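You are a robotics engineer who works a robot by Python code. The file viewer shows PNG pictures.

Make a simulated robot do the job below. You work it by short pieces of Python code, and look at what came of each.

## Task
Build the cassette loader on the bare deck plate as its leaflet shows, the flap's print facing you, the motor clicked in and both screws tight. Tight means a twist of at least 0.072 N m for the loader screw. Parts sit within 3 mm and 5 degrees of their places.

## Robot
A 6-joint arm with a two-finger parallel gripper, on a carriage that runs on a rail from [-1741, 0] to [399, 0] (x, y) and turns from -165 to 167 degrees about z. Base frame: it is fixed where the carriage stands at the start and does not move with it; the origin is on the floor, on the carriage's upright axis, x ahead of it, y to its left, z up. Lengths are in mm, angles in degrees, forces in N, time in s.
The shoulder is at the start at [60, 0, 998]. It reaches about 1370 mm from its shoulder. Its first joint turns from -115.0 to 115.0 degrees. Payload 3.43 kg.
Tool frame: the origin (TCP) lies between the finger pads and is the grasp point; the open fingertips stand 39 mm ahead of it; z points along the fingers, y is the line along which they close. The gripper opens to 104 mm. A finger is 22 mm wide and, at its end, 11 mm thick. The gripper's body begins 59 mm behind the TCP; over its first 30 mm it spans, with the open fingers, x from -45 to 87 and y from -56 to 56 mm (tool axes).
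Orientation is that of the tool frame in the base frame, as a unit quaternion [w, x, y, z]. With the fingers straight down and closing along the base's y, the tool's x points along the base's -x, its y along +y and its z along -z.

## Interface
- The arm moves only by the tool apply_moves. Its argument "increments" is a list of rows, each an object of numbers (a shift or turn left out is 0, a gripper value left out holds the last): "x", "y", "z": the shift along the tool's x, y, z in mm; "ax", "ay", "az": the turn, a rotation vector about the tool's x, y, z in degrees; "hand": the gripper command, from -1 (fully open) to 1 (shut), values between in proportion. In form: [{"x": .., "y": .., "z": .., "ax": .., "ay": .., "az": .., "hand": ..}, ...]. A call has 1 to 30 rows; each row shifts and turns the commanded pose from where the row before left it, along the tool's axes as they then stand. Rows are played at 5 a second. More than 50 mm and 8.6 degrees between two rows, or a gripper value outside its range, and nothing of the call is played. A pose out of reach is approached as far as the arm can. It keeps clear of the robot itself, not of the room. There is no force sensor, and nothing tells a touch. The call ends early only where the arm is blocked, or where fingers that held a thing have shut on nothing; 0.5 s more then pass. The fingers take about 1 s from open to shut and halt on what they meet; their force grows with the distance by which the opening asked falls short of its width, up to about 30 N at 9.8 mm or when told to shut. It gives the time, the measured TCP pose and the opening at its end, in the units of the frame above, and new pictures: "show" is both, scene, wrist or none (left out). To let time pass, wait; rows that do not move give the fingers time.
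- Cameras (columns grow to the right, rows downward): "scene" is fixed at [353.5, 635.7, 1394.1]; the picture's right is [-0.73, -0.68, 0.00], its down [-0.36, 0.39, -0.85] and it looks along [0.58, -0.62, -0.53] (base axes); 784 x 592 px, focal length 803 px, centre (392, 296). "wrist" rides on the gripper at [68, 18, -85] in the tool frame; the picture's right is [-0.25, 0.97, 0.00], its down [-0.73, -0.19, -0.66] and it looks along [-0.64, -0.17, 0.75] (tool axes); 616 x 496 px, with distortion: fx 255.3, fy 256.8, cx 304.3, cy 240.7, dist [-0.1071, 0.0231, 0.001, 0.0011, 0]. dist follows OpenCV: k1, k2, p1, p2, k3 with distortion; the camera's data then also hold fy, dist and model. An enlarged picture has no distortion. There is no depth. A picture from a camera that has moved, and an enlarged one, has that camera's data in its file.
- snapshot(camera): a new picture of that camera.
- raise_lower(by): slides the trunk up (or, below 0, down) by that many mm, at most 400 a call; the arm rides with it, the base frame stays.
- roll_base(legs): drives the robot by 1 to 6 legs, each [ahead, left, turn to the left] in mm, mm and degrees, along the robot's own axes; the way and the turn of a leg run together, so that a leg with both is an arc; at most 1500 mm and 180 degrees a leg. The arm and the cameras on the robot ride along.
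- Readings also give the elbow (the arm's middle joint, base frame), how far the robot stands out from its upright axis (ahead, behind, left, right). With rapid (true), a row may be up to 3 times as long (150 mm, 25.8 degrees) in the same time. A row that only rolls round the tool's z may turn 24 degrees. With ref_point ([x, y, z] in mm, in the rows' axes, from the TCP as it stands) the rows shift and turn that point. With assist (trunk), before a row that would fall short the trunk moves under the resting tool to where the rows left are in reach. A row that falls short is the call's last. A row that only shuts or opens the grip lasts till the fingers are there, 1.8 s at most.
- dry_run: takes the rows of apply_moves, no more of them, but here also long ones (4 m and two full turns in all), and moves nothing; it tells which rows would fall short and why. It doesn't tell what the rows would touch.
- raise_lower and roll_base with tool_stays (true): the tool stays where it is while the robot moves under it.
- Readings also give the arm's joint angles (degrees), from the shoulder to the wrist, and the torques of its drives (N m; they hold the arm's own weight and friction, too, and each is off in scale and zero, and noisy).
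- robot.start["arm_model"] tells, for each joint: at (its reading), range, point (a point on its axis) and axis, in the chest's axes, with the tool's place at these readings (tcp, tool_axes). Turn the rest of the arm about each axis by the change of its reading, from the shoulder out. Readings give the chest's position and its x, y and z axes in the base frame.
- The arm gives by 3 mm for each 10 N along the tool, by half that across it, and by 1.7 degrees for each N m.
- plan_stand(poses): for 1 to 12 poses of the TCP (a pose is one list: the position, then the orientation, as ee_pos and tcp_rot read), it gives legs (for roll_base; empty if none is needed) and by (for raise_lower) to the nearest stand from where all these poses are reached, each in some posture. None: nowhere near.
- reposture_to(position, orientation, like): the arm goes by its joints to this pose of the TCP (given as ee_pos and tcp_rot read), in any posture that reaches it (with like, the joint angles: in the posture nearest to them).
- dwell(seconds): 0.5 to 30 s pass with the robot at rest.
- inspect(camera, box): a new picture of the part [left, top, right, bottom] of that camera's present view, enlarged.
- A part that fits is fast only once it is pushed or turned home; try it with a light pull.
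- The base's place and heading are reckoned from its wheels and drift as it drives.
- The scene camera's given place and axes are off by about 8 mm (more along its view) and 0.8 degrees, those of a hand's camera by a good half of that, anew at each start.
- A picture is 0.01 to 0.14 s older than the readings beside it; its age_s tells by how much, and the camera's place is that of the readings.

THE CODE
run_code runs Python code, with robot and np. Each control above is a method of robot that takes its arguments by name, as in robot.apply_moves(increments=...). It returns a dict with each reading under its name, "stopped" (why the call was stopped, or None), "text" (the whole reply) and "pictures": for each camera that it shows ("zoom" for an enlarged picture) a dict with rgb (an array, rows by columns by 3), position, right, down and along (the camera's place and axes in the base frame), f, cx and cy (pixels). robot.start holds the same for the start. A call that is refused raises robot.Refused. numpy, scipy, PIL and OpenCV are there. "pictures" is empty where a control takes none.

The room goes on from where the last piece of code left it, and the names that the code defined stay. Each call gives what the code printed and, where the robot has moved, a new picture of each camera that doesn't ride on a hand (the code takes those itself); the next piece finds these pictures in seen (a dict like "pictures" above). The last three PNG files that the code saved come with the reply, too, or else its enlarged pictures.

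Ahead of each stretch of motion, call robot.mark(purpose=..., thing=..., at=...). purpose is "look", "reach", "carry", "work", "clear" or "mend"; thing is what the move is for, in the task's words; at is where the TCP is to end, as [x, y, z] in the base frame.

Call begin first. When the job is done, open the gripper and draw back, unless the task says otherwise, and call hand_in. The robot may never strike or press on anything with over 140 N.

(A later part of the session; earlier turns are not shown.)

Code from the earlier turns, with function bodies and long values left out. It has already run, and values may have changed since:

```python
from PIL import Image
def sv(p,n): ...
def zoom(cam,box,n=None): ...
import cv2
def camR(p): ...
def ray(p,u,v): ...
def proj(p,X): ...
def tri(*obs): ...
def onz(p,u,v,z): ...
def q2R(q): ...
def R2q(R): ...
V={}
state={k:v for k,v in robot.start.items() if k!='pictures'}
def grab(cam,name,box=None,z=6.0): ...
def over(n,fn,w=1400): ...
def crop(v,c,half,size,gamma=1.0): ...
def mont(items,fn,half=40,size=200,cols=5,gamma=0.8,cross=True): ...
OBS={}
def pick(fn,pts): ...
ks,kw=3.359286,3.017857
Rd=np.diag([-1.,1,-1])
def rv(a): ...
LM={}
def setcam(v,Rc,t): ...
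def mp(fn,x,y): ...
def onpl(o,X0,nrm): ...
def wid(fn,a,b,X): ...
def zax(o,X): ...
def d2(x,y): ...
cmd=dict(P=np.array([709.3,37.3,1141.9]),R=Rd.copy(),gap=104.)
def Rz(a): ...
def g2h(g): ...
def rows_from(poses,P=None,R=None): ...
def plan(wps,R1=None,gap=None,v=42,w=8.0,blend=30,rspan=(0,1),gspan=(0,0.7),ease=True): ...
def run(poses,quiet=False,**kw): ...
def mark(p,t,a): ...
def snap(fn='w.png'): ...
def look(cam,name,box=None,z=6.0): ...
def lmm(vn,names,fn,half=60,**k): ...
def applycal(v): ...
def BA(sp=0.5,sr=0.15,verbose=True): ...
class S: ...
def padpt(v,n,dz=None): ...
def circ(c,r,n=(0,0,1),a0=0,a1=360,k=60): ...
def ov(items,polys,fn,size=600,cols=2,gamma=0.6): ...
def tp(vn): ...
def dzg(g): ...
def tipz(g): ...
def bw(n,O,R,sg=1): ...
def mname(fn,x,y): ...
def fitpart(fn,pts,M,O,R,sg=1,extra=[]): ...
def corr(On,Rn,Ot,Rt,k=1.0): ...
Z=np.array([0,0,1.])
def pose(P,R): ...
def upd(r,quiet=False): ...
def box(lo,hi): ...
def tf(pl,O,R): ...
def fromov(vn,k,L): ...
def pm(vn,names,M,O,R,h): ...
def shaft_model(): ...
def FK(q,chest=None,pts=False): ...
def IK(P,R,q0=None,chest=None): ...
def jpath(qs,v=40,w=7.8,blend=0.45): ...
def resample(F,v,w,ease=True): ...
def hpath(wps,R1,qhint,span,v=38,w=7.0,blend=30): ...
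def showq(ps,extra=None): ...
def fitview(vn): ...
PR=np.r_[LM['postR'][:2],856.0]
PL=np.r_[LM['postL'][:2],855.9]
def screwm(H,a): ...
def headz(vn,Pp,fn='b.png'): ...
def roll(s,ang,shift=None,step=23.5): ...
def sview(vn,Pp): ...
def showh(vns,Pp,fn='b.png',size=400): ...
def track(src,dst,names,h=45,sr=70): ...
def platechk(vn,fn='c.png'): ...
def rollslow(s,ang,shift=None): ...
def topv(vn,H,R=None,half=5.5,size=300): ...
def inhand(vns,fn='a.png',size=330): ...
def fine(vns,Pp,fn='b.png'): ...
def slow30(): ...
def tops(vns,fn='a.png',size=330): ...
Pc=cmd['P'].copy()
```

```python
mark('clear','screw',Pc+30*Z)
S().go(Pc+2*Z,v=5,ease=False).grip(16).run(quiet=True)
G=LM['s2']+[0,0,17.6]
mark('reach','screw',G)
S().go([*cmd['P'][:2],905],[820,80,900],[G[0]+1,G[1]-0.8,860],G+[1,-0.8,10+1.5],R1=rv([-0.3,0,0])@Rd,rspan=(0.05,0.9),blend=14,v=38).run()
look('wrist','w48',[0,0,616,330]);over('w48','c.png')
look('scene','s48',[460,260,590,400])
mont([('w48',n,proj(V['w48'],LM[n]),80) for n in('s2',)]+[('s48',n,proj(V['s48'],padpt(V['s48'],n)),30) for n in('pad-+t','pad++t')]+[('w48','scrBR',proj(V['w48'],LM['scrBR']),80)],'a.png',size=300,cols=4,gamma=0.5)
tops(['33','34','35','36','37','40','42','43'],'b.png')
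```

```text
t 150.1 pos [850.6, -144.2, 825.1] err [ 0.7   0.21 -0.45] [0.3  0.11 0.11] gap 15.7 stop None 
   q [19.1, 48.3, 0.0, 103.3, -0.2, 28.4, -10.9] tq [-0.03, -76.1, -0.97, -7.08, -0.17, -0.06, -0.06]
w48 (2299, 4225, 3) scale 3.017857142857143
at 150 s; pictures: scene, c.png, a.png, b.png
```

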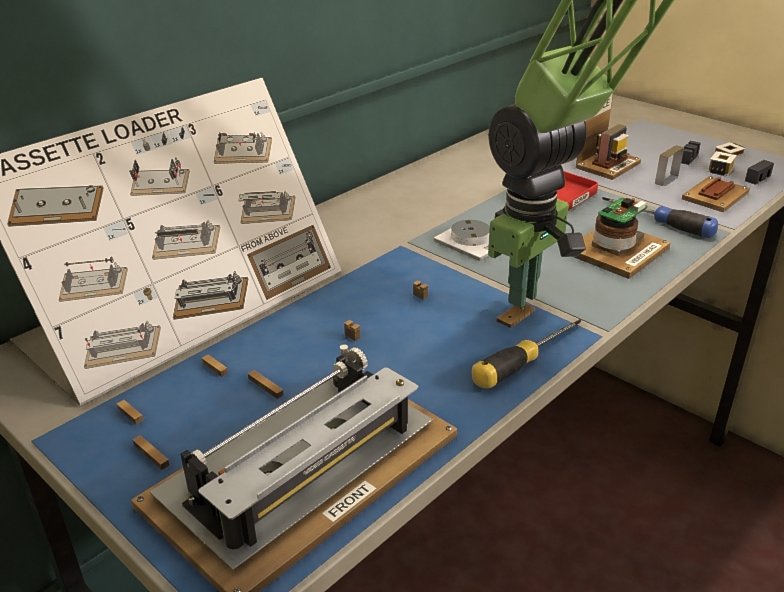

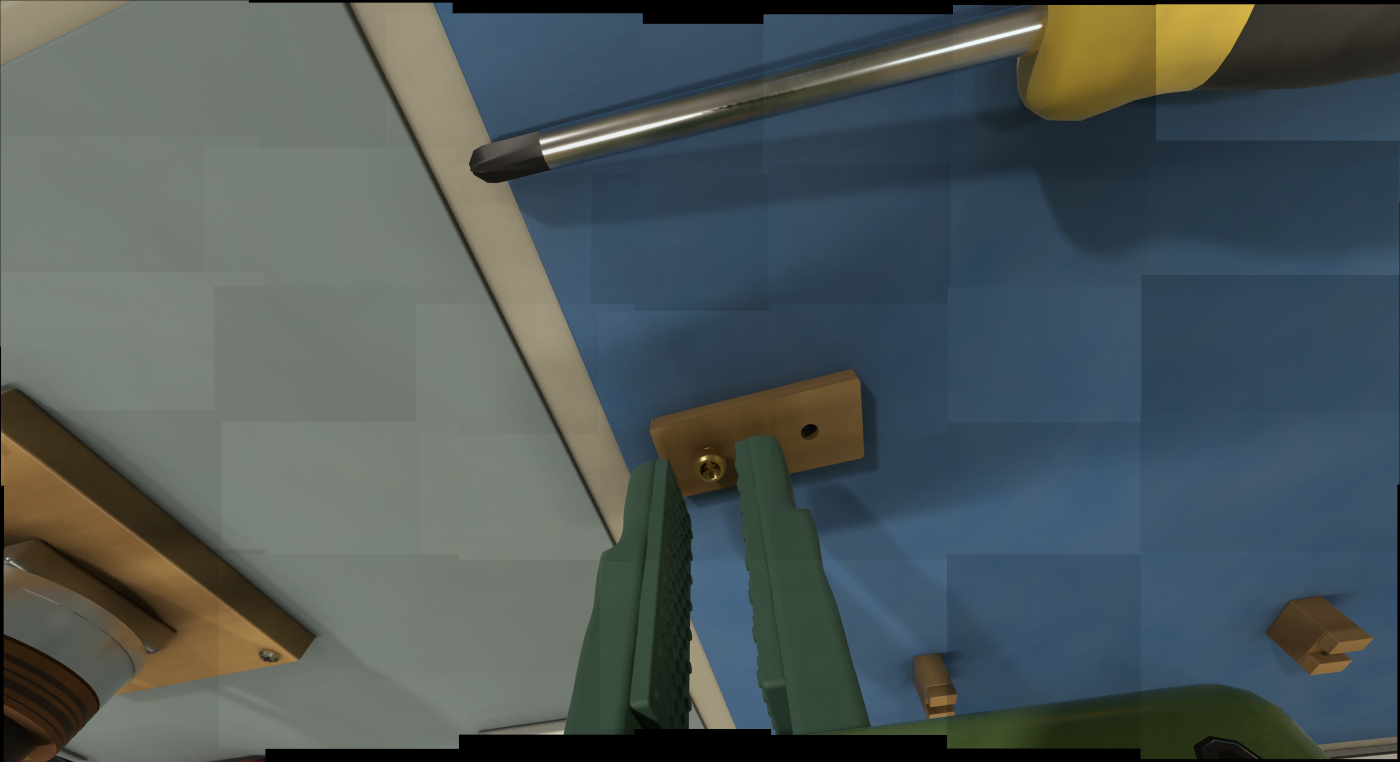

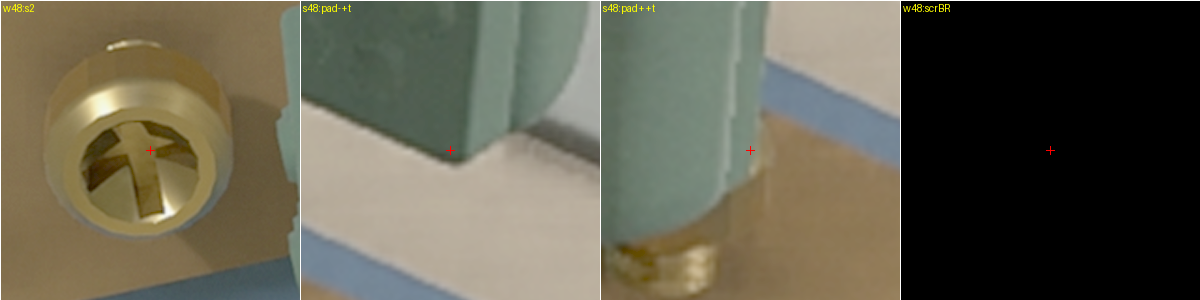

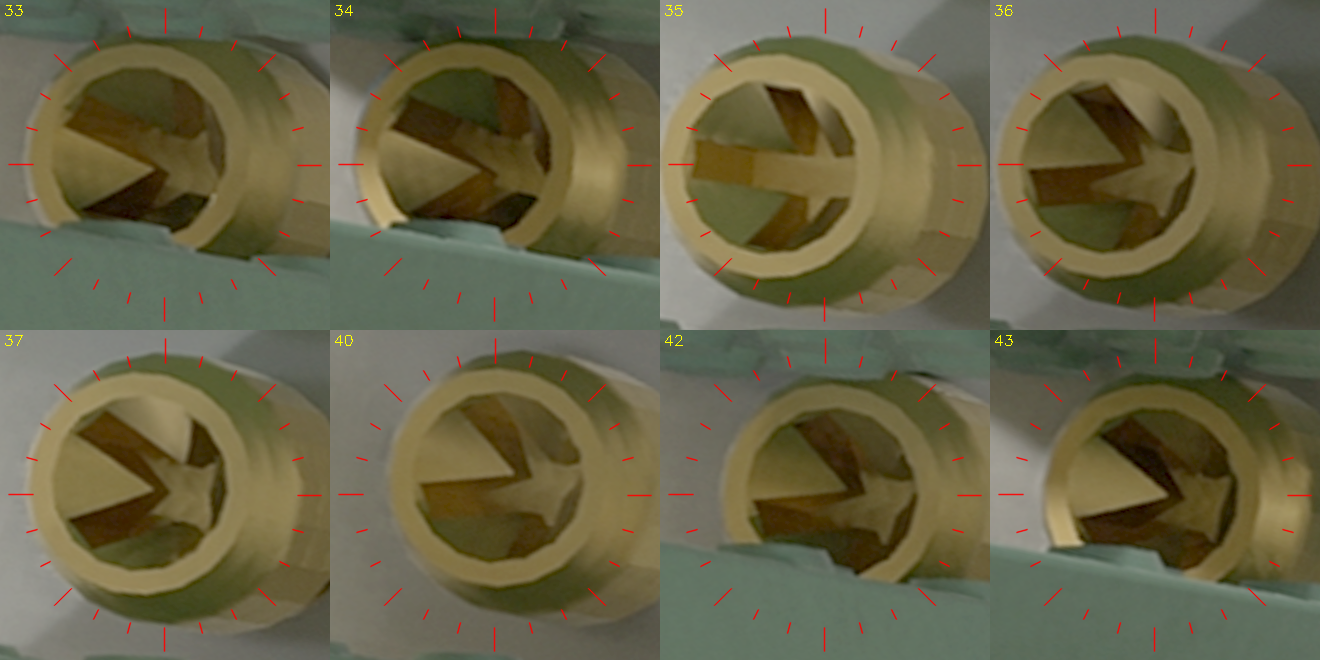

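```python
pick('a.png',[(139,172),(461,168),(751,174)]);fitview('w48')
P,R=tp('w48');tip=P+R@[0,0,17.8];print('head in tool',R.T@(LM['s2']-P))
Pn,Rn=corr(tip,R,LM['s2'],Rd,0.7);print(Pn)
S().go(Pn+6*Z,Pn,R1=Rn,rspan=(0,0.4),v=4,blend=1).wait().grip(0).run()
sview('49',LM['s2']-8*Z)
assert 8<state['finger_gap']<10
mark('carry','screw',PL+26*Z)
S().go([*cmd['P'][:2],860],[825,60,918],PL+60*Z,PL+36*Z,R1=rv([-0.2,0,0])@Rz(150)@Rd,rspan=(0.08,0.92),blend=25,v=38).dry().run()
look('wrist','w50',[0,0,616,330]);over('w50','c.png');look('scene','s50',[170,440,290,530])
ov([('w50',PL+10*Z,20),('s50',PL+10*Z,18)],[[[PL]]],'b.png',gamma=0.55)
lmm('w50',['scrBL','scrFL','pinL','hubL','hubR'],'a.png',half=110,size=250,cols=5,gamma=0.6)
```

```text
w48 P [ 849.76 -143.47  824.71] d [-0.84  0.73 -0.39 -0.    0.   -0.01] vs cmd [-0.14  0.93 -0.84] [0.3  0.11 0.11] res [0.1 0.9 0.7]
head in tool [ 0.8  -0.13 28.26]
[ 849.05 -144.54  815.09]
t 152.0 pos [848.4, -143.7, 812.5] err [-0.65  0.84 -2.59] [0.3  0.19 0.19] gap 9.0 stop None 
   q [19.2, 49.1, 0.0, 103.6, -0.3, 27.3, -10.8] tq [0.51, -79.19, -1.53, -6.79, 0.0, 0.0, -0.05]
23 rows; every row is in reach
t 157.1 pos [803.4, 378.7, 894.2] err [-0.45  0.6   2.3 ] [ 0.36 -0.28  0.2 ] gap 9.0 stop None 
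   q [-18.2, 45.1, 0.0, 98.8, 0.0, 36.0, -123.7] tq [-0.09, -77.05, -1.25, -8.74, -0.04, -0.05, -0.08]
w50 (2299, 4225, 3) scale 3.017857142857143
at 157 s; pictures: scene, c.png, b.png, a.png
```

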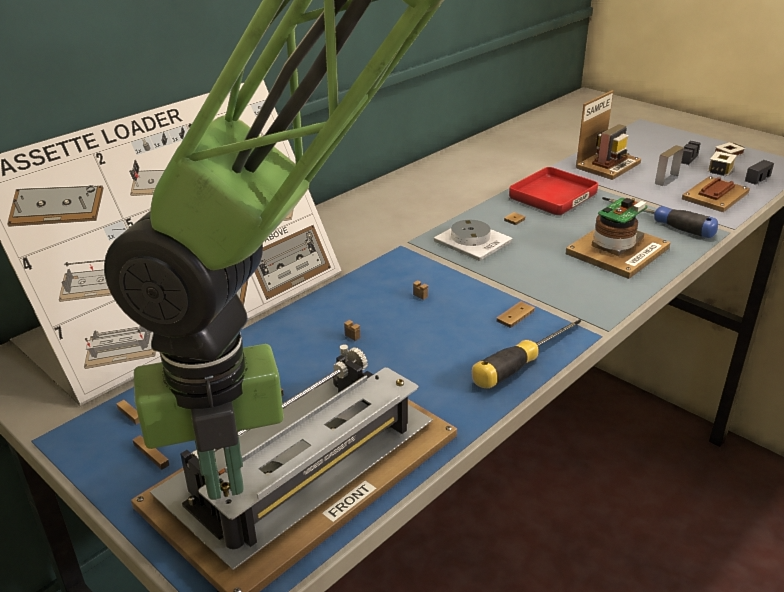

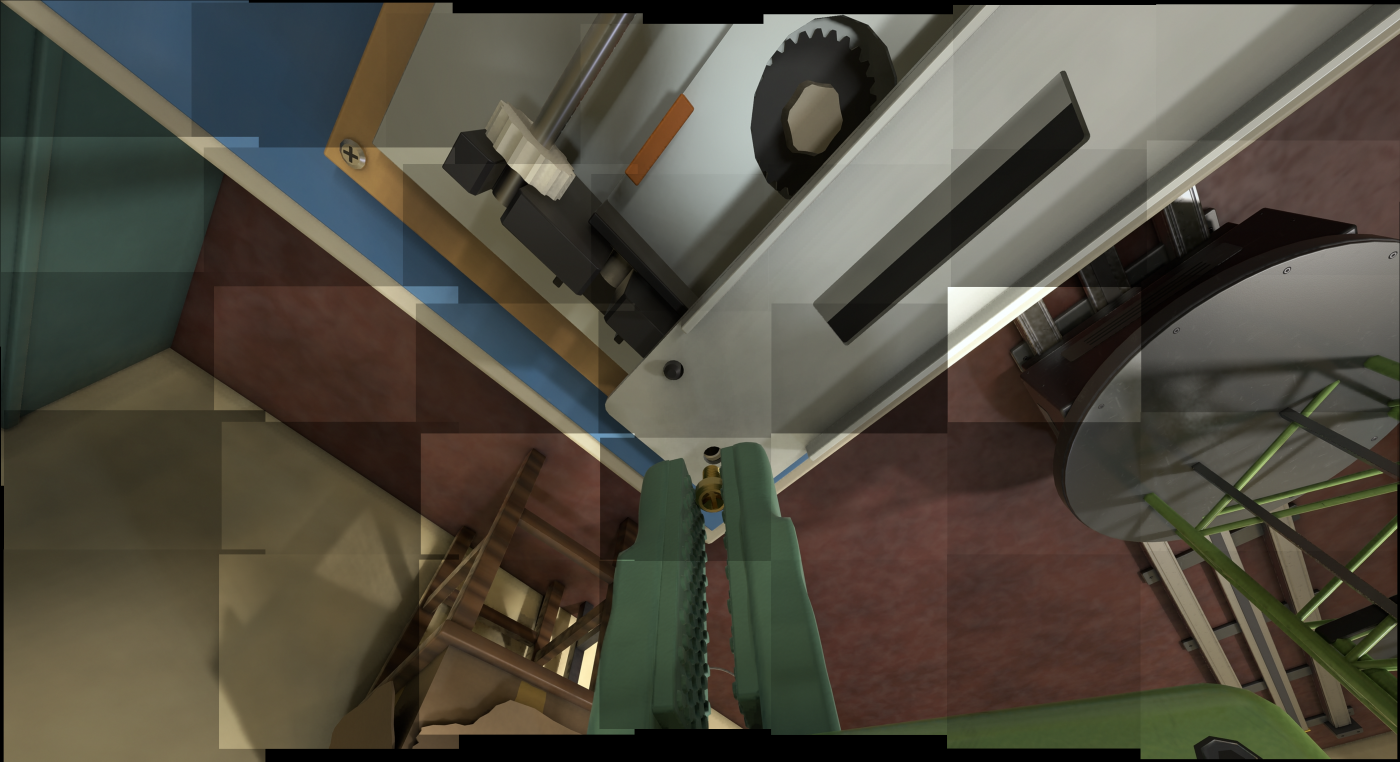

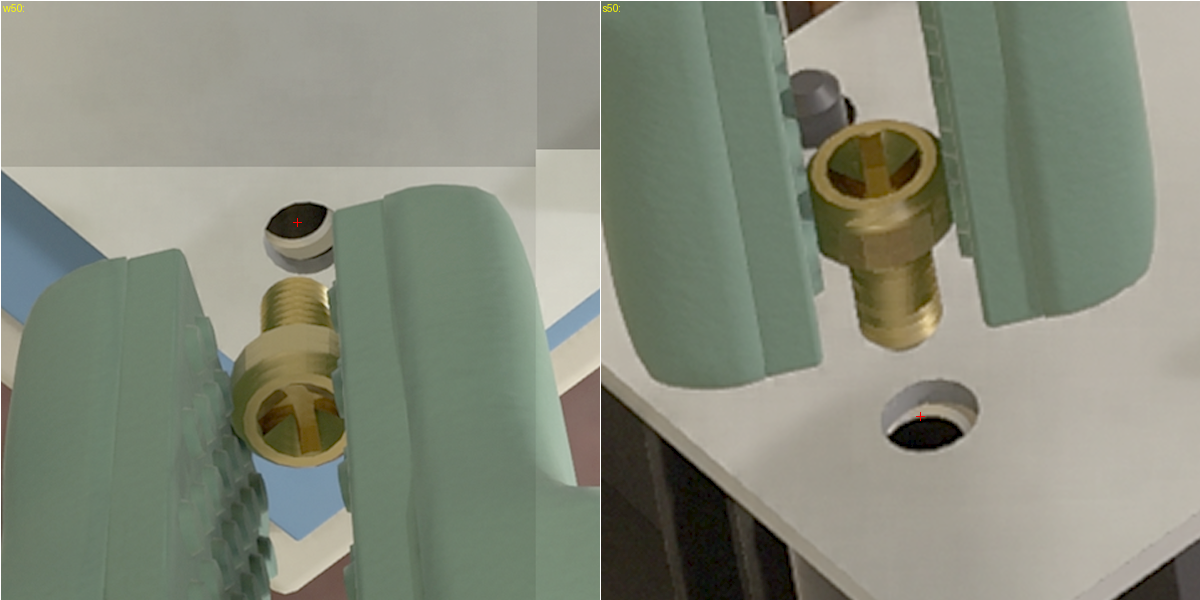

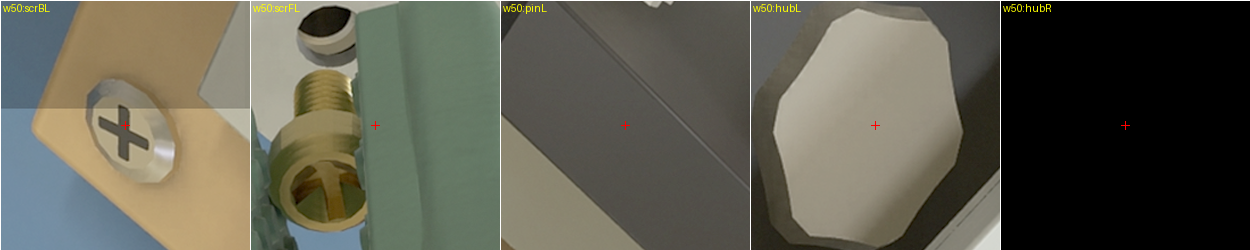

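```python
pick('a.png',[(123,133),(868,129)]);pick('b.png',[(823,366,'pad--t'),(986,328,'pad+-t')])
LM['holeL']=onz(*mp('b.png',930,415),855.85);pick('b.png',[(303,237,'holeL')]);fitview('w50');print(LM['holeL'])
Hd,e=tri(mp('b.png',299,423),mp('b.png',875,164));P,R=tp('w50');print(Hd,e,'in tool',R.T@(Hd-P),'post',PL)
def screwm(H,a): return [circ(H,3.55,a),circ(H+a*4.3,4.4,a),circ(H+a*13.4,2.3,a)]
ov([('w50',PL+12*Z,14),('s50',PL+11*Z,13)],[screwm(Hd,R[:,2]),[circ(PL,2.8)]],'b.png',gamma=0.55,size=600)
```

```text
w50 P [803.73 378.05 894.05] d [ 0.33 -0.65 -0.15  0.18  0.12 -0.15] vs cmd [-0.12 -0.04  2.15] [ 0.54 -0.16  0.05] res [1.1 2.2 7.  0.2 1.1]
[803.53 377.58 855.85]
[803.38 378.51 877.94] [0.06, 0.06] in tool [-0.52 -0.12 16.11] post [803.85 378.1  855.9 ]
at 157 s; pictures: b.png
```

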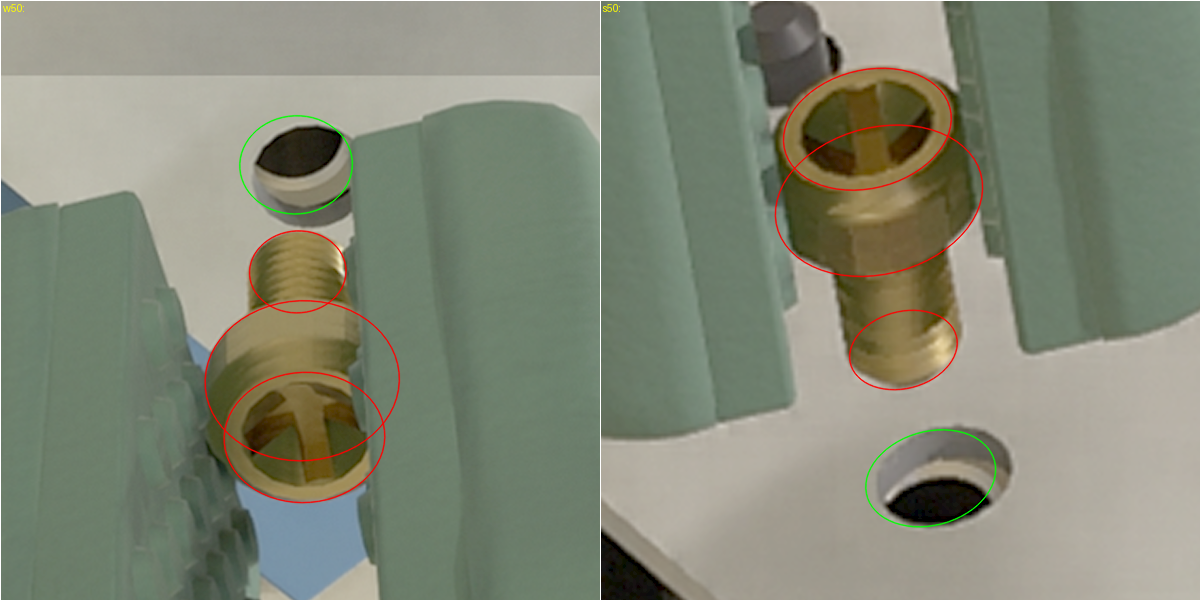

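```python
print(tri((V['w50'],*OBS[('w50','holeL')]),(V['s50'],*proj(V['s50'],LM['holeL']))))
Pn,Rn=corr(Hd+R[:,2]*13.4,np.eye(3),[803.75,377.95,859.5],rv([-0.25,0.1,0]));print(Pn)
S().go(Pn,Pn-10.2*Z,R1=Rn,rspan=(0,0.3),v=2.6,blend=0.6).run()
headz('51',PL)
```

```text
(array([803.16, 377.84, 856.33]), [0.04, 0.04])
[804.23 377.57 886.86]
t 158.8 pos [802.4, 377.7, 882.6] err [-1.83  0.13  5.94] [ 0.34 -0.07 -0.02] gap 9.0 stop None 
   q [-18.2, 45.8, 0.0, 98.9, -0.3, 35.4, -123.4] tq [-2.61, -63.3, -0.72, -4.64, 0.63, 0.18, -0.06]
at 159 s; pictures: scene, b.png
```

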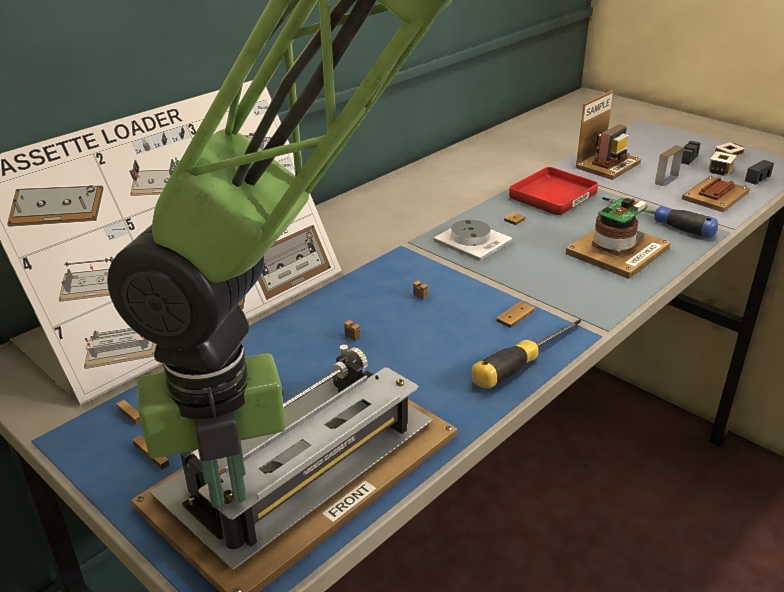

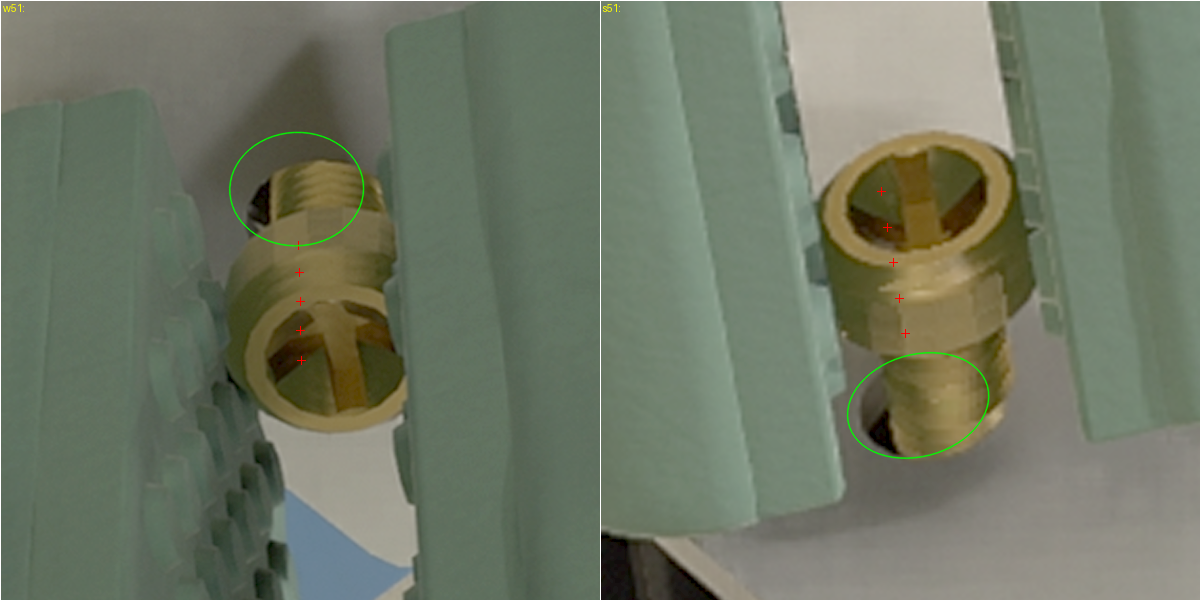

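```python
os_=mp('b.png',917,198);ow=mp('b.png',331,357);uvn=(np.array(ow[1:])-[ow[0]['cx'],ow[0]['cy']])
pick('b.png',[(846,499,'pad--t'),(1088,443,'pad+-t')])
v=look('wrist','w51',[60,0,450,240]);track('w50','w51',['scrBL','hubL'],h=70);fitview('w51')
Hd,e=tri((v,*(uvn+[v['cx'],v['cy']])),os_);P,R=tp('w51');print(Hd,e,'in tool',R.T@(Hd-P),'tip',Hd+R[:,2]*13.4,'post',PL)
ov([('w51',PL+7*Z,12),('s51',PL+6*Z,12)],[screwm(Hd,R[:,2]),[circ(PL-2.2*Z,2.45)]],'a.png',gamma=0.55,size=600)
```

```text
scrBL 0.55 hubL 0.97 w51 P [803.11 376.82 884.04] d [ 0.71 -0.88  1.44 -0.03 -0.03 -0.01] vs cmd [-1.12 -0.75  7.38] [ 0.31 -0.1  -0.03] res [0.1 0.2 0.3 0.6]
[802.86 377.16 867.62] [0.03, 0.03] in tool [-0.41 -0.2  16.42] tip [802.86 377.13 854.22] post [803.85 378.1  855.9 ]
at 159 s; pictures: a.png
```

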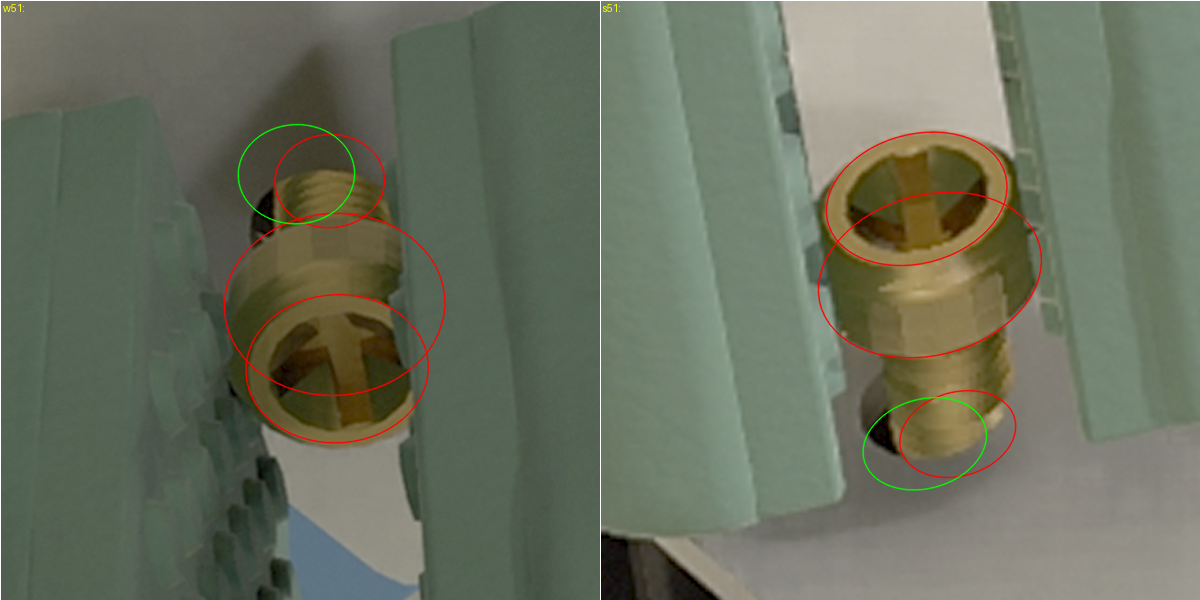

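```python
mark('mend','screw',PL+28*Z)
S().go(cmd['P']+[0,0,5.0],cmd['P']+[0.7,0.6,6.0],v=2.5,blend=0.3,ease=False).run()
headz('52',PL)
```

```text
t 160.0 pos [802.9, 377.3, 883.9] err [-2.03 -0.87  1.24] [ 0.37  0.04 -0.02] gap 9.0 stop None 
   q [-18.2, 45.7, 0.0, 98.8, -0.2, 35.7, -123.5] tq [-0.39, -77.68, -1.21, -9.68, -0.04, 0.1, -0.03]
at 160 s; pictures: scene, b.png
```

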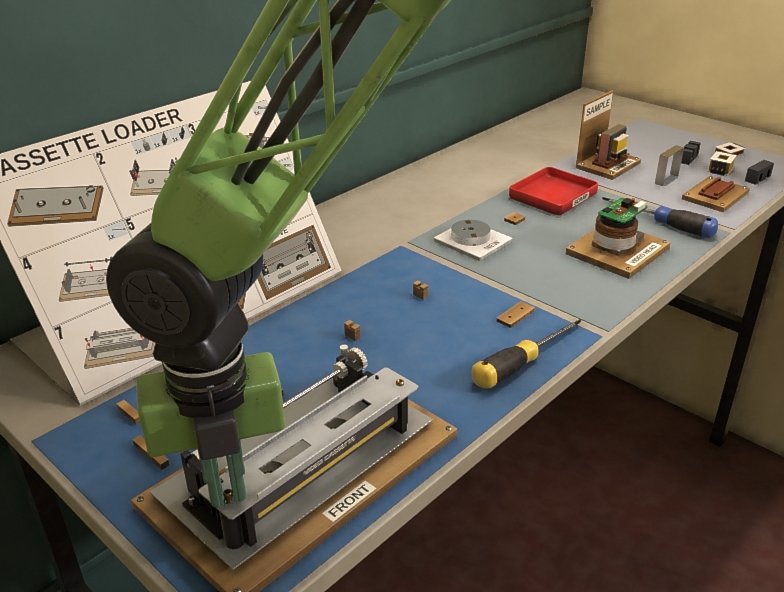

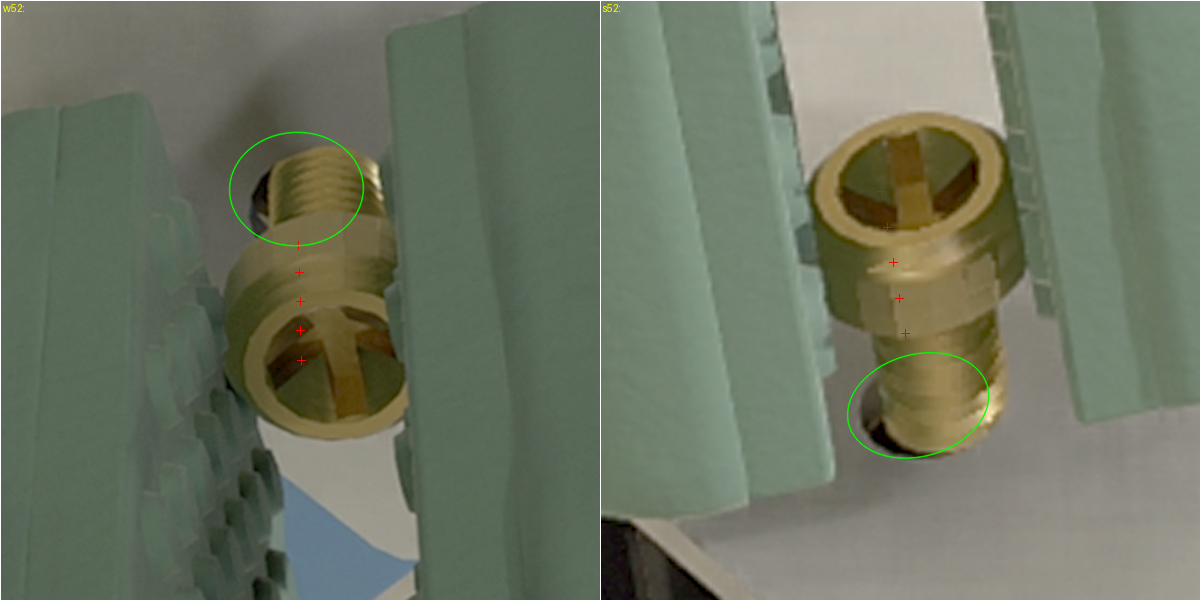

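```python
def meas(vn,sh,wh,p1,p2,src='w50',lms=('scrBL','hubL')):
    os_=mp('b.png',*sh);ow=mp('b.png',*wh);uvn=(np.array(ow[1:])-[ow[0]['cx'],ow[0]['cy']])
    pick('b.png',[(*p1,'pad--t'),(*p2,'pad+-t')])
    v=look('wrist','w'+vn,[60,0,450,240]);track(src,'w'+vn,lms,h=70);fitview('w'+vn)
    Hd,e=tri((v,*(uvn+[v['cx'],v['cy']])),os_);P,R=tp('w'+vn);print(Hd,e,'in tool',R.T@(Hd-P),'tip',Hd+R[:,2]*13.4);return Hd+R[:,2]*13.4
tp_=meas('52',(909,179),(330,366),(835,481),(1078,423))
d=np.r_[(np.array([803.8,378.0])-tp_[:2]),0];print(d)
S().go(cmd['P']+d,v=2.5,ease=False).run()
headz('53',PL)
```

```text
scrBL 0.61 hubL 0.97 w52 P [803.28 376.99 885.21] d [ 0.38 -0.31  1.31 -0.1  -0.06 -0.  ] vs cmd [-1.66 -1.18  2.55] [ 0.27 -0.02 -0.02] res [0.3 0.5 0.5 0.8]
[802.93 377.37 868.8 ] [0.07, 0.07] in tool [-0.49 -0.21 16.41] tip [802.91 377.33 855.4 ]
[0.89 0.67 0.  ]
t 160.4 pos [802.4, 378.4, 882.6] err [-3.42 -0.44 -0.06] [0.26 0.07 0.09] gap 9.0 stop None 
   q [-18.2, 45.8, 0.0, 98.7, -0.2, 35.8, -123.5] tq [-0.48, -77.36, -0.42, -10.17, -0.18, 0.04, 0.01]
at 160 s; pictures: scene, b.png
```

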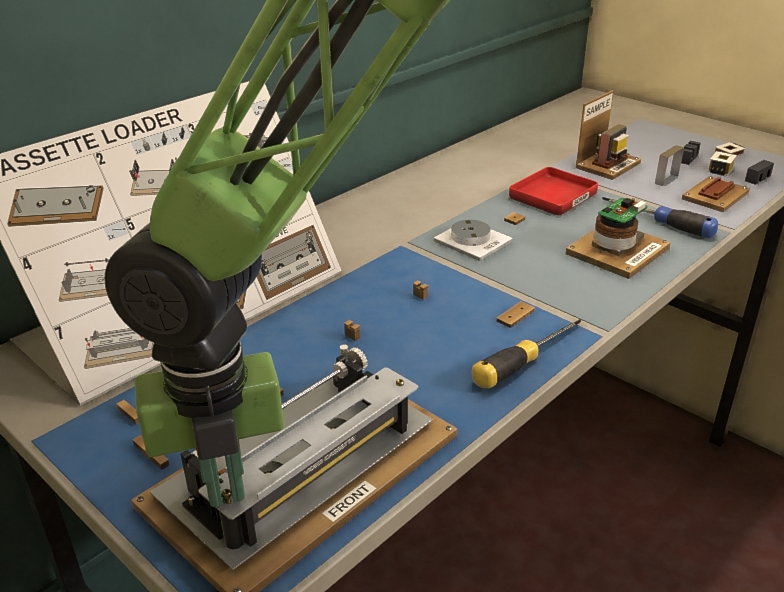

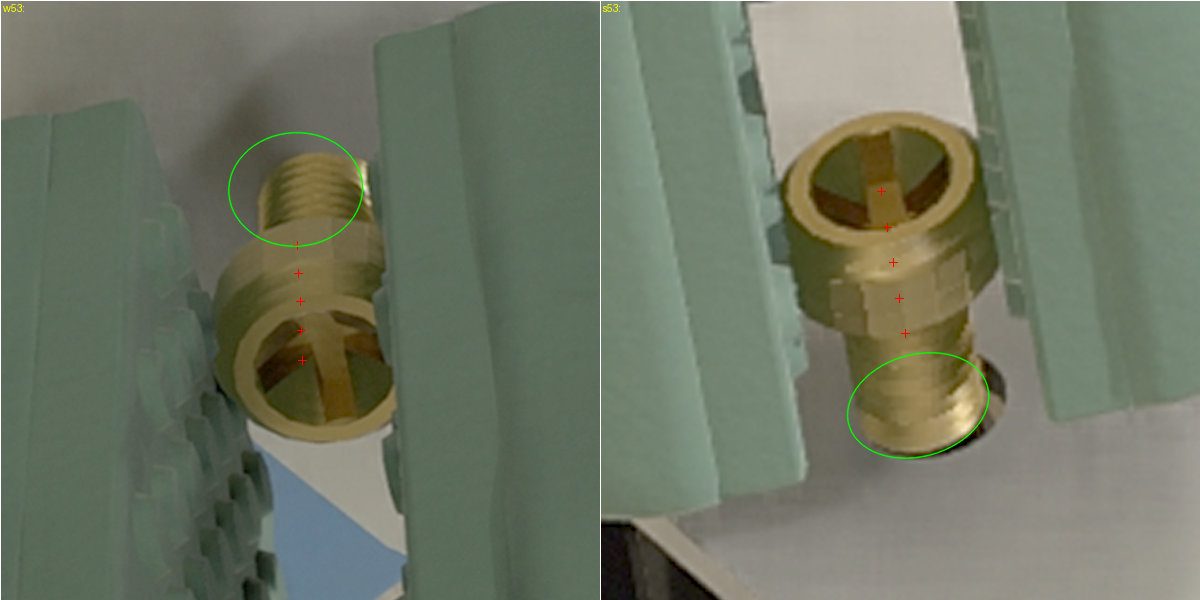

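```python
tp_=meas('53',(880,179),(319,370),(807,479),(1050,421))
mark('carry','screw',PL+24*Z)
S().go(cmd['P']-3*Z,v=1.5,ease=False).run()
if state['joint torques'][1]<-74: S().go(cmd['P']-2.8*Z,v=1.5,ease=False).run()
headz('54',PL)
```

```text
scrBL 0.62 hubL 0.97 w53 P [804.08 377.84 885.33] d [ 1.68 -0.56  2.73 -0.05 -0.06 -0.07] vs cmd [-1.75 -1.    2.67] [0.21 0.01 0.03] res [0.1 0.2 0.3 0.6]
[803.69 378.22 868.9 ] [0.08, 0.08] in tool [-0.53 -0.21 16.42] tip [803.67 378.16 855.5 ]
t 161.1 pos [803.9, 378.8, 881.0] err [-1.92 -0.04  1.34] [0.26 0.07 0.09] gap 9.0 stop None 
   q [-18.2, 46.0, 0.0, 98.7, -0.2, 35.5, -123.5] tq [-0.73, -79.09, -0.45, -10.28, -0.04, -0.02, -0.13]
t 161.7 pos [803.4, 378.3, 879.7] err [-2.42 -0.54  2.84] [ 0.37  0.04 -0.02] gap 9.0 stop None 
   q [-18.2, 46.1, 0.0, 98.7, -0.2, 35.4, -123.4] tq [0.1, -75.52, -0.61, -8.21, 0.04, -0.18, -0.15]
at 162 s; pictures: scene, b.png
```

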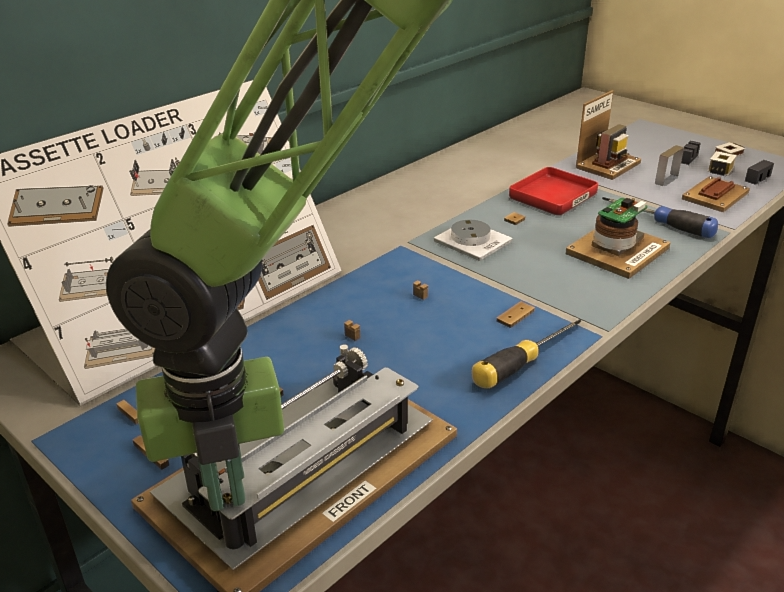

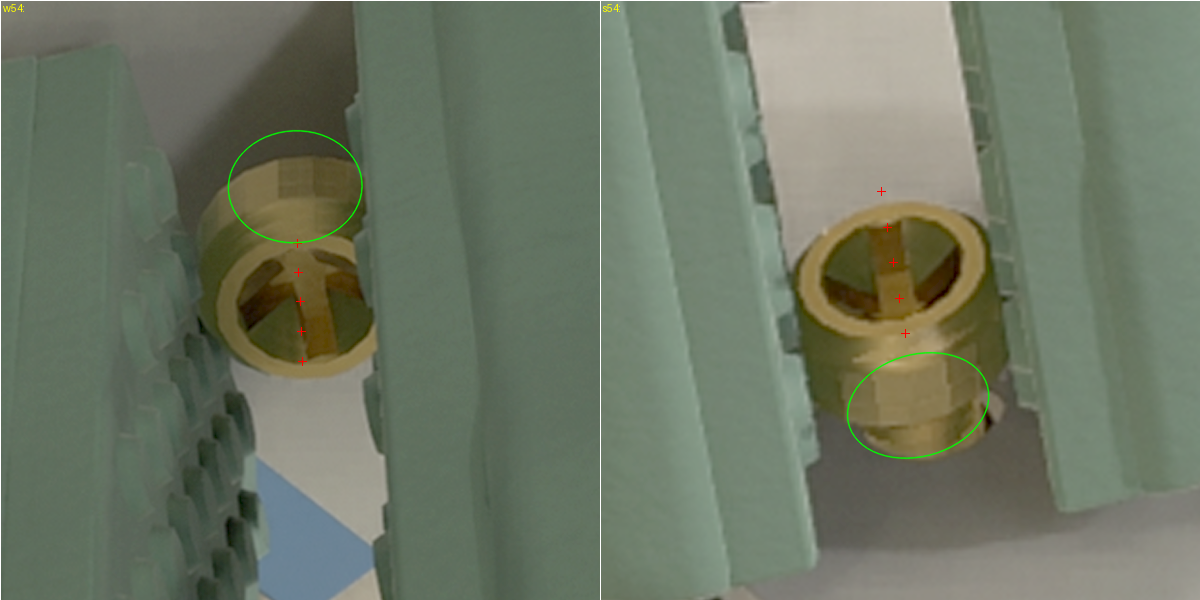

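```python
mark('work','screw',PL+24*Z)
S().roll(180,shift=[-0.3,0.2,-0.8]).run()
sview('55',PL);showh(['54','55'],PL,size=500);print(cmd['P'])
```

```text
t 164.2 pos [802.9, 378.6, 879.2] err [-2.62 -0.44  3.14] [0.54 0.23 0.45] gap 9.0 stop None 
   q [-18.2, 46.1, 0.0, 98.7, 0.2, 35.5, 55.9] tq [-0.99, -73.02, -1.1, -9.68, 0.13, -0.97, -0.34]
[805.52 379.04 876.06]
at 164 s; pictures: scene, b.png
```

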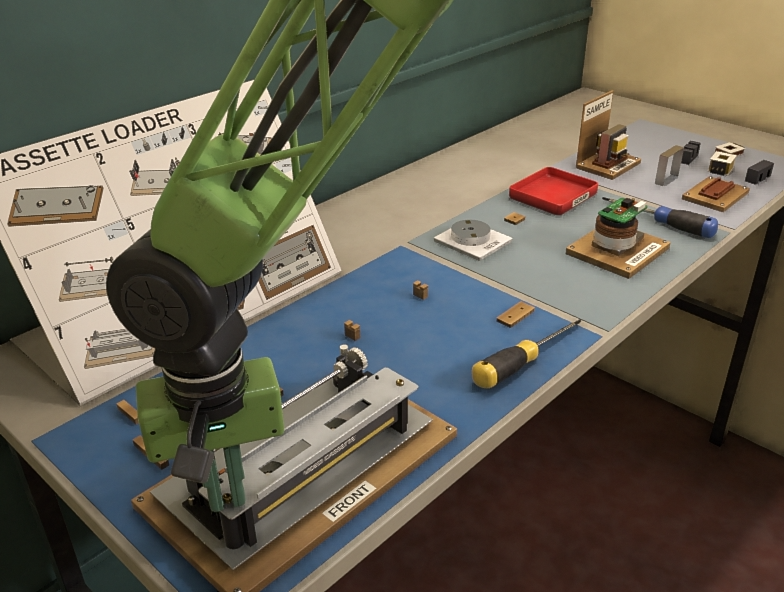

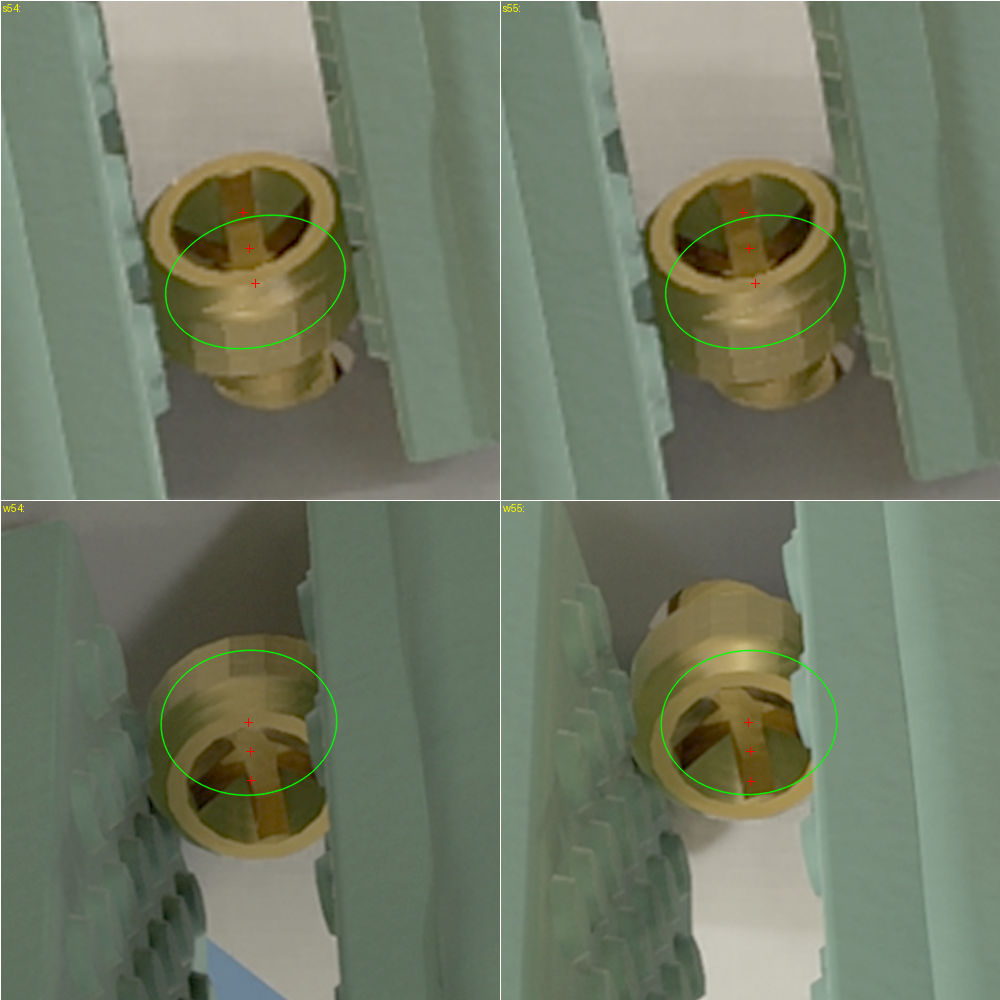

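```python
S().roll(112,shift=[0,0,1.2]).run()
C0=cmd['P']+[0,0,1.1]
S().go(C0,v=3,ease=False).grip(13.5).roll(-336).run()
sview('56',PL);look('wrist','w56',[0,0,616,330]);over('w56','c.png')
mont([('w56',n,proj(V['w56'],LM[n]),130) for n in('scrBL','hubL')]+[('s56',n,proj(V['s56'],padpt(V['s56'],n)),40) for n in('pad--t','pad+-t')],'a.png',size=300,cols=4,gamma=0.55)
```

```text
t 166.1 pos [803.5, 378.9, 879.0] err [-2.02 -0.14  1.74] [ 0.49 -0.21  0.07] gap 9.0 stop None 
   q [-18.2, 46.1, 0.0, 98.8, -0.2, 35.1, 168.7] tq [-0.76, -78.37, -0.68, -9.48, 0.55, -0.06, -0.25]
t 170.8 pos [802.9, 379.1, 880.2] err [-2.62  0.06  1.84] [ 0.34 -0.11  0.36] gap 14.1 stop None 
   q [-18.3, 46.0, 0.0, 98.8, -0.2, 35.3, -167.6] tq [-0.25, -78.99, -0.66, -9.15, 0.03, 0.12, 0.1]
w56 (2299, 4225, 3) scale 3.017857142857143
at 171 s; pictures: scene, c.png, a.png
```

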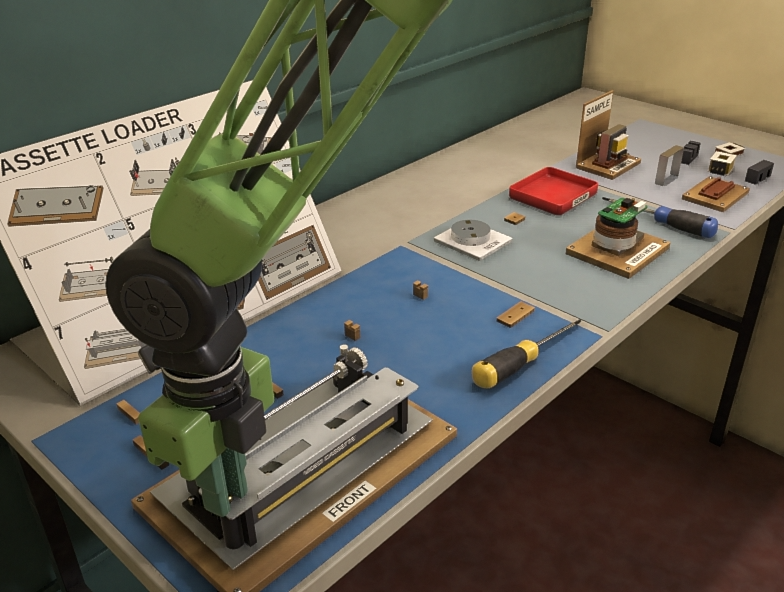

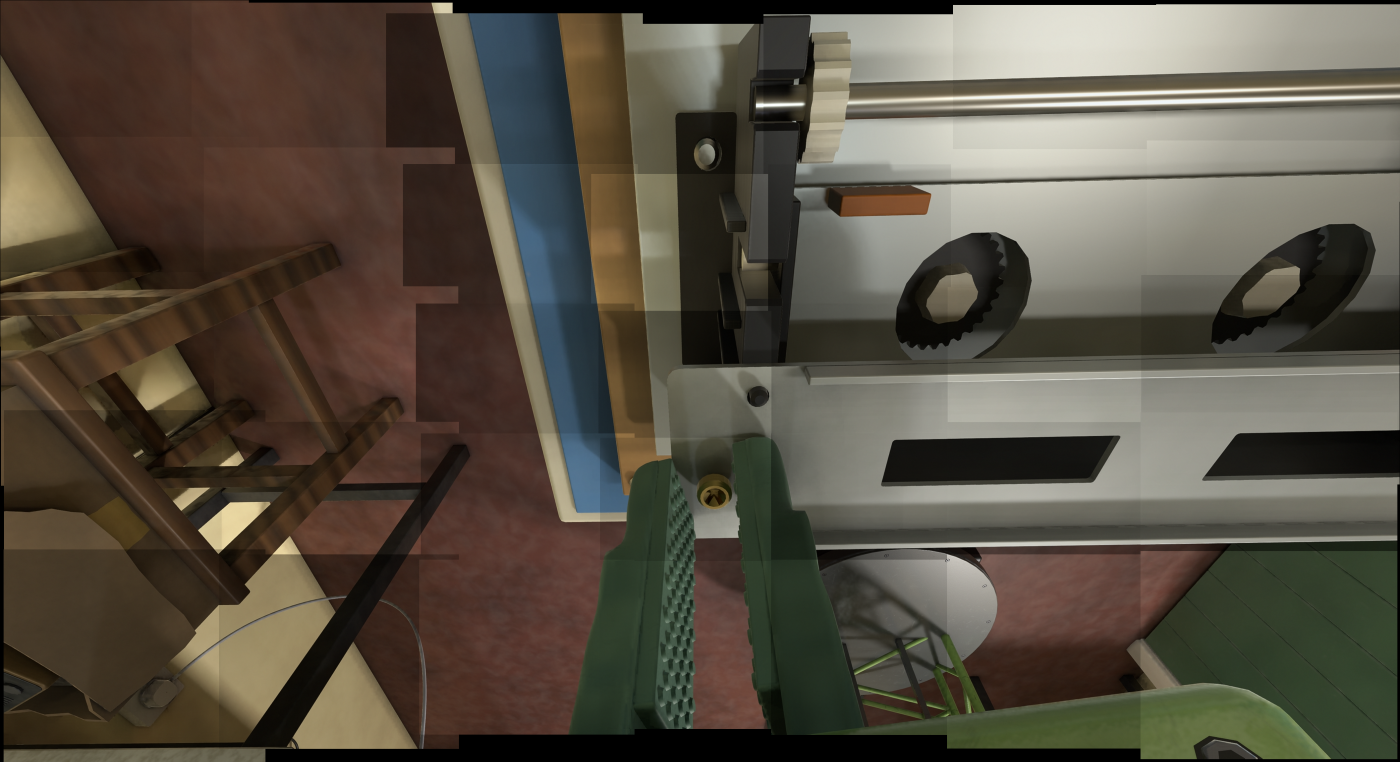

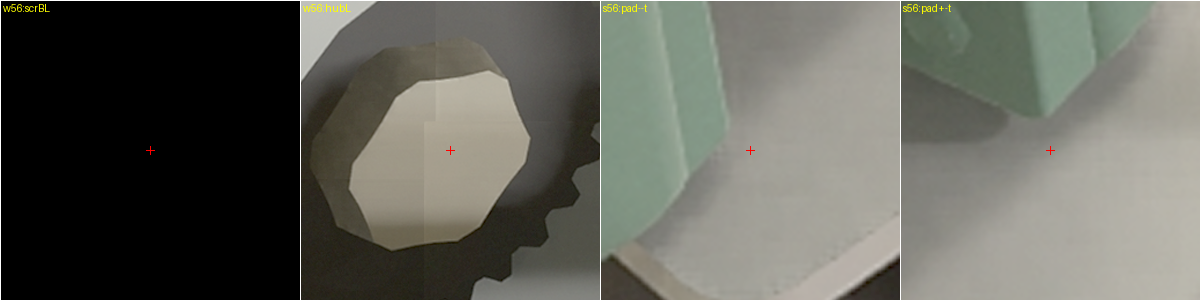

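```python
pick('a.png',[(441,160),(728,136),(1046,120)]);OBS[('w56','pinL')]=np.array([707,155])*kw;fitview('w56')
P,R=tp('w56');off=P+R@[0,0,19]-PL;print('axis',off)
assert np.abs(off[:2]).max()<1.3 and abs(P[2]-880.7)<1.2
C0=cmd['P']+np.r_[-0.7*off[:2],880.8-P[2]];print(C0)
for i in range(3):
    S().grip(0).roll(336,shift=C0-0.6*Z-cmd['P']).run()
    assert 8.2<state['finger_gap']<10
    S().go(C0,v=3,ease=False).grip(13.5).roll(-336 if i<2 else -292).run();sview(str(57+i),PL)
    if state['joint torques'][1]>-75: print('touch?');break
showh(['57','58','59'][:i+1],PL);tops(['56','57','58','59'][:i+2])
```

```text
w56 P [804.15 379.09 880.6 ] d [ 1.25 -0.01  0.4  -0.   -0.14 -0.3 ] vs cmd [-1.37  0.04  2.24] [ 0.33 -0.25  0.06] res [1.4 1.6 1.8 3.3]
axis [0.34 0.95 5.7 ]
[805.28 378.38 878.56]
t 175.6 pos [803.9, 378.9, 878.5] err [-1.38  0.52  0.54] [ 0.41  0.01 -0.08] gap 8.8 stop None 
   q [-18.2, 46.1, 0.0, 98.8, 0.0, 35.1, 168.5] tq [-0.55, -78.66, -1.22, -8.9, 0.22, 0.26, -0.1]
t 180.3 pos [803.4, 379.2, 879.4] err [-1.88  0.82  0.84] [ 0.22 -0.13  0.25] gap 13.3 stop None 
   q [-18.2, 46.1, 0.0, 98.7, -0.2, 35.4, -167.7] tq [0.08, -78.39, -1.35, -9.68, 0.17, -0.15, -0.11]
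t 185.1 pos [803.6, 378.7, 878.8] err [-1.68  0.32  0.84] [ 0.27 -0.28 -0.08] gap 8.7 stop None 
   q [-18.2, 46.1, 0.0, 98.9, -0.3, 35.0, 168.8] tq [1.19, -78.27, -1.01, -7.71, 0.2, 1.08, -0.08]
t 190.0 pos [802.5, 379.5, 879.5] err [-2.78  1.12  0.94] [0.32 0.   0.25] gap 14.0 stop None 
   q [-18.2, 46.1, 0.0, 98.8, -0.2, 35.4, -167.5] tq [0.03, -77.5, -0.95, -8.95, 0.04, 0.0, -0.11]
t 194.8 pos [803.4, 380.0, 878.5] err [-1.88  1.62  0.54] [ 0.56 -0.06  0.07] gap 8.7 stop None 
   q [-18.2, 46.1, 0.0, 98.9, 0.0, 35.0, 168.4] tq [1.97, -79.15, -1.48, -9.4, -0.37, 0.15, -0.03]
t 199.2 pos [804.6, 378.6, 880.4] err [-0.68  0.22  1.84] [ 0.34 -0.07  0.09] gap 13.6 stop None 
   q [-18.2, 46.0, 0.0, 98.9, -0.1, 35.2, -123.6] tq [-0.46, -79.16, -1.04, -8.8, 0.13, 0.12, -0.1]
at 199 s; pictures: scene, b.png, a.png
```

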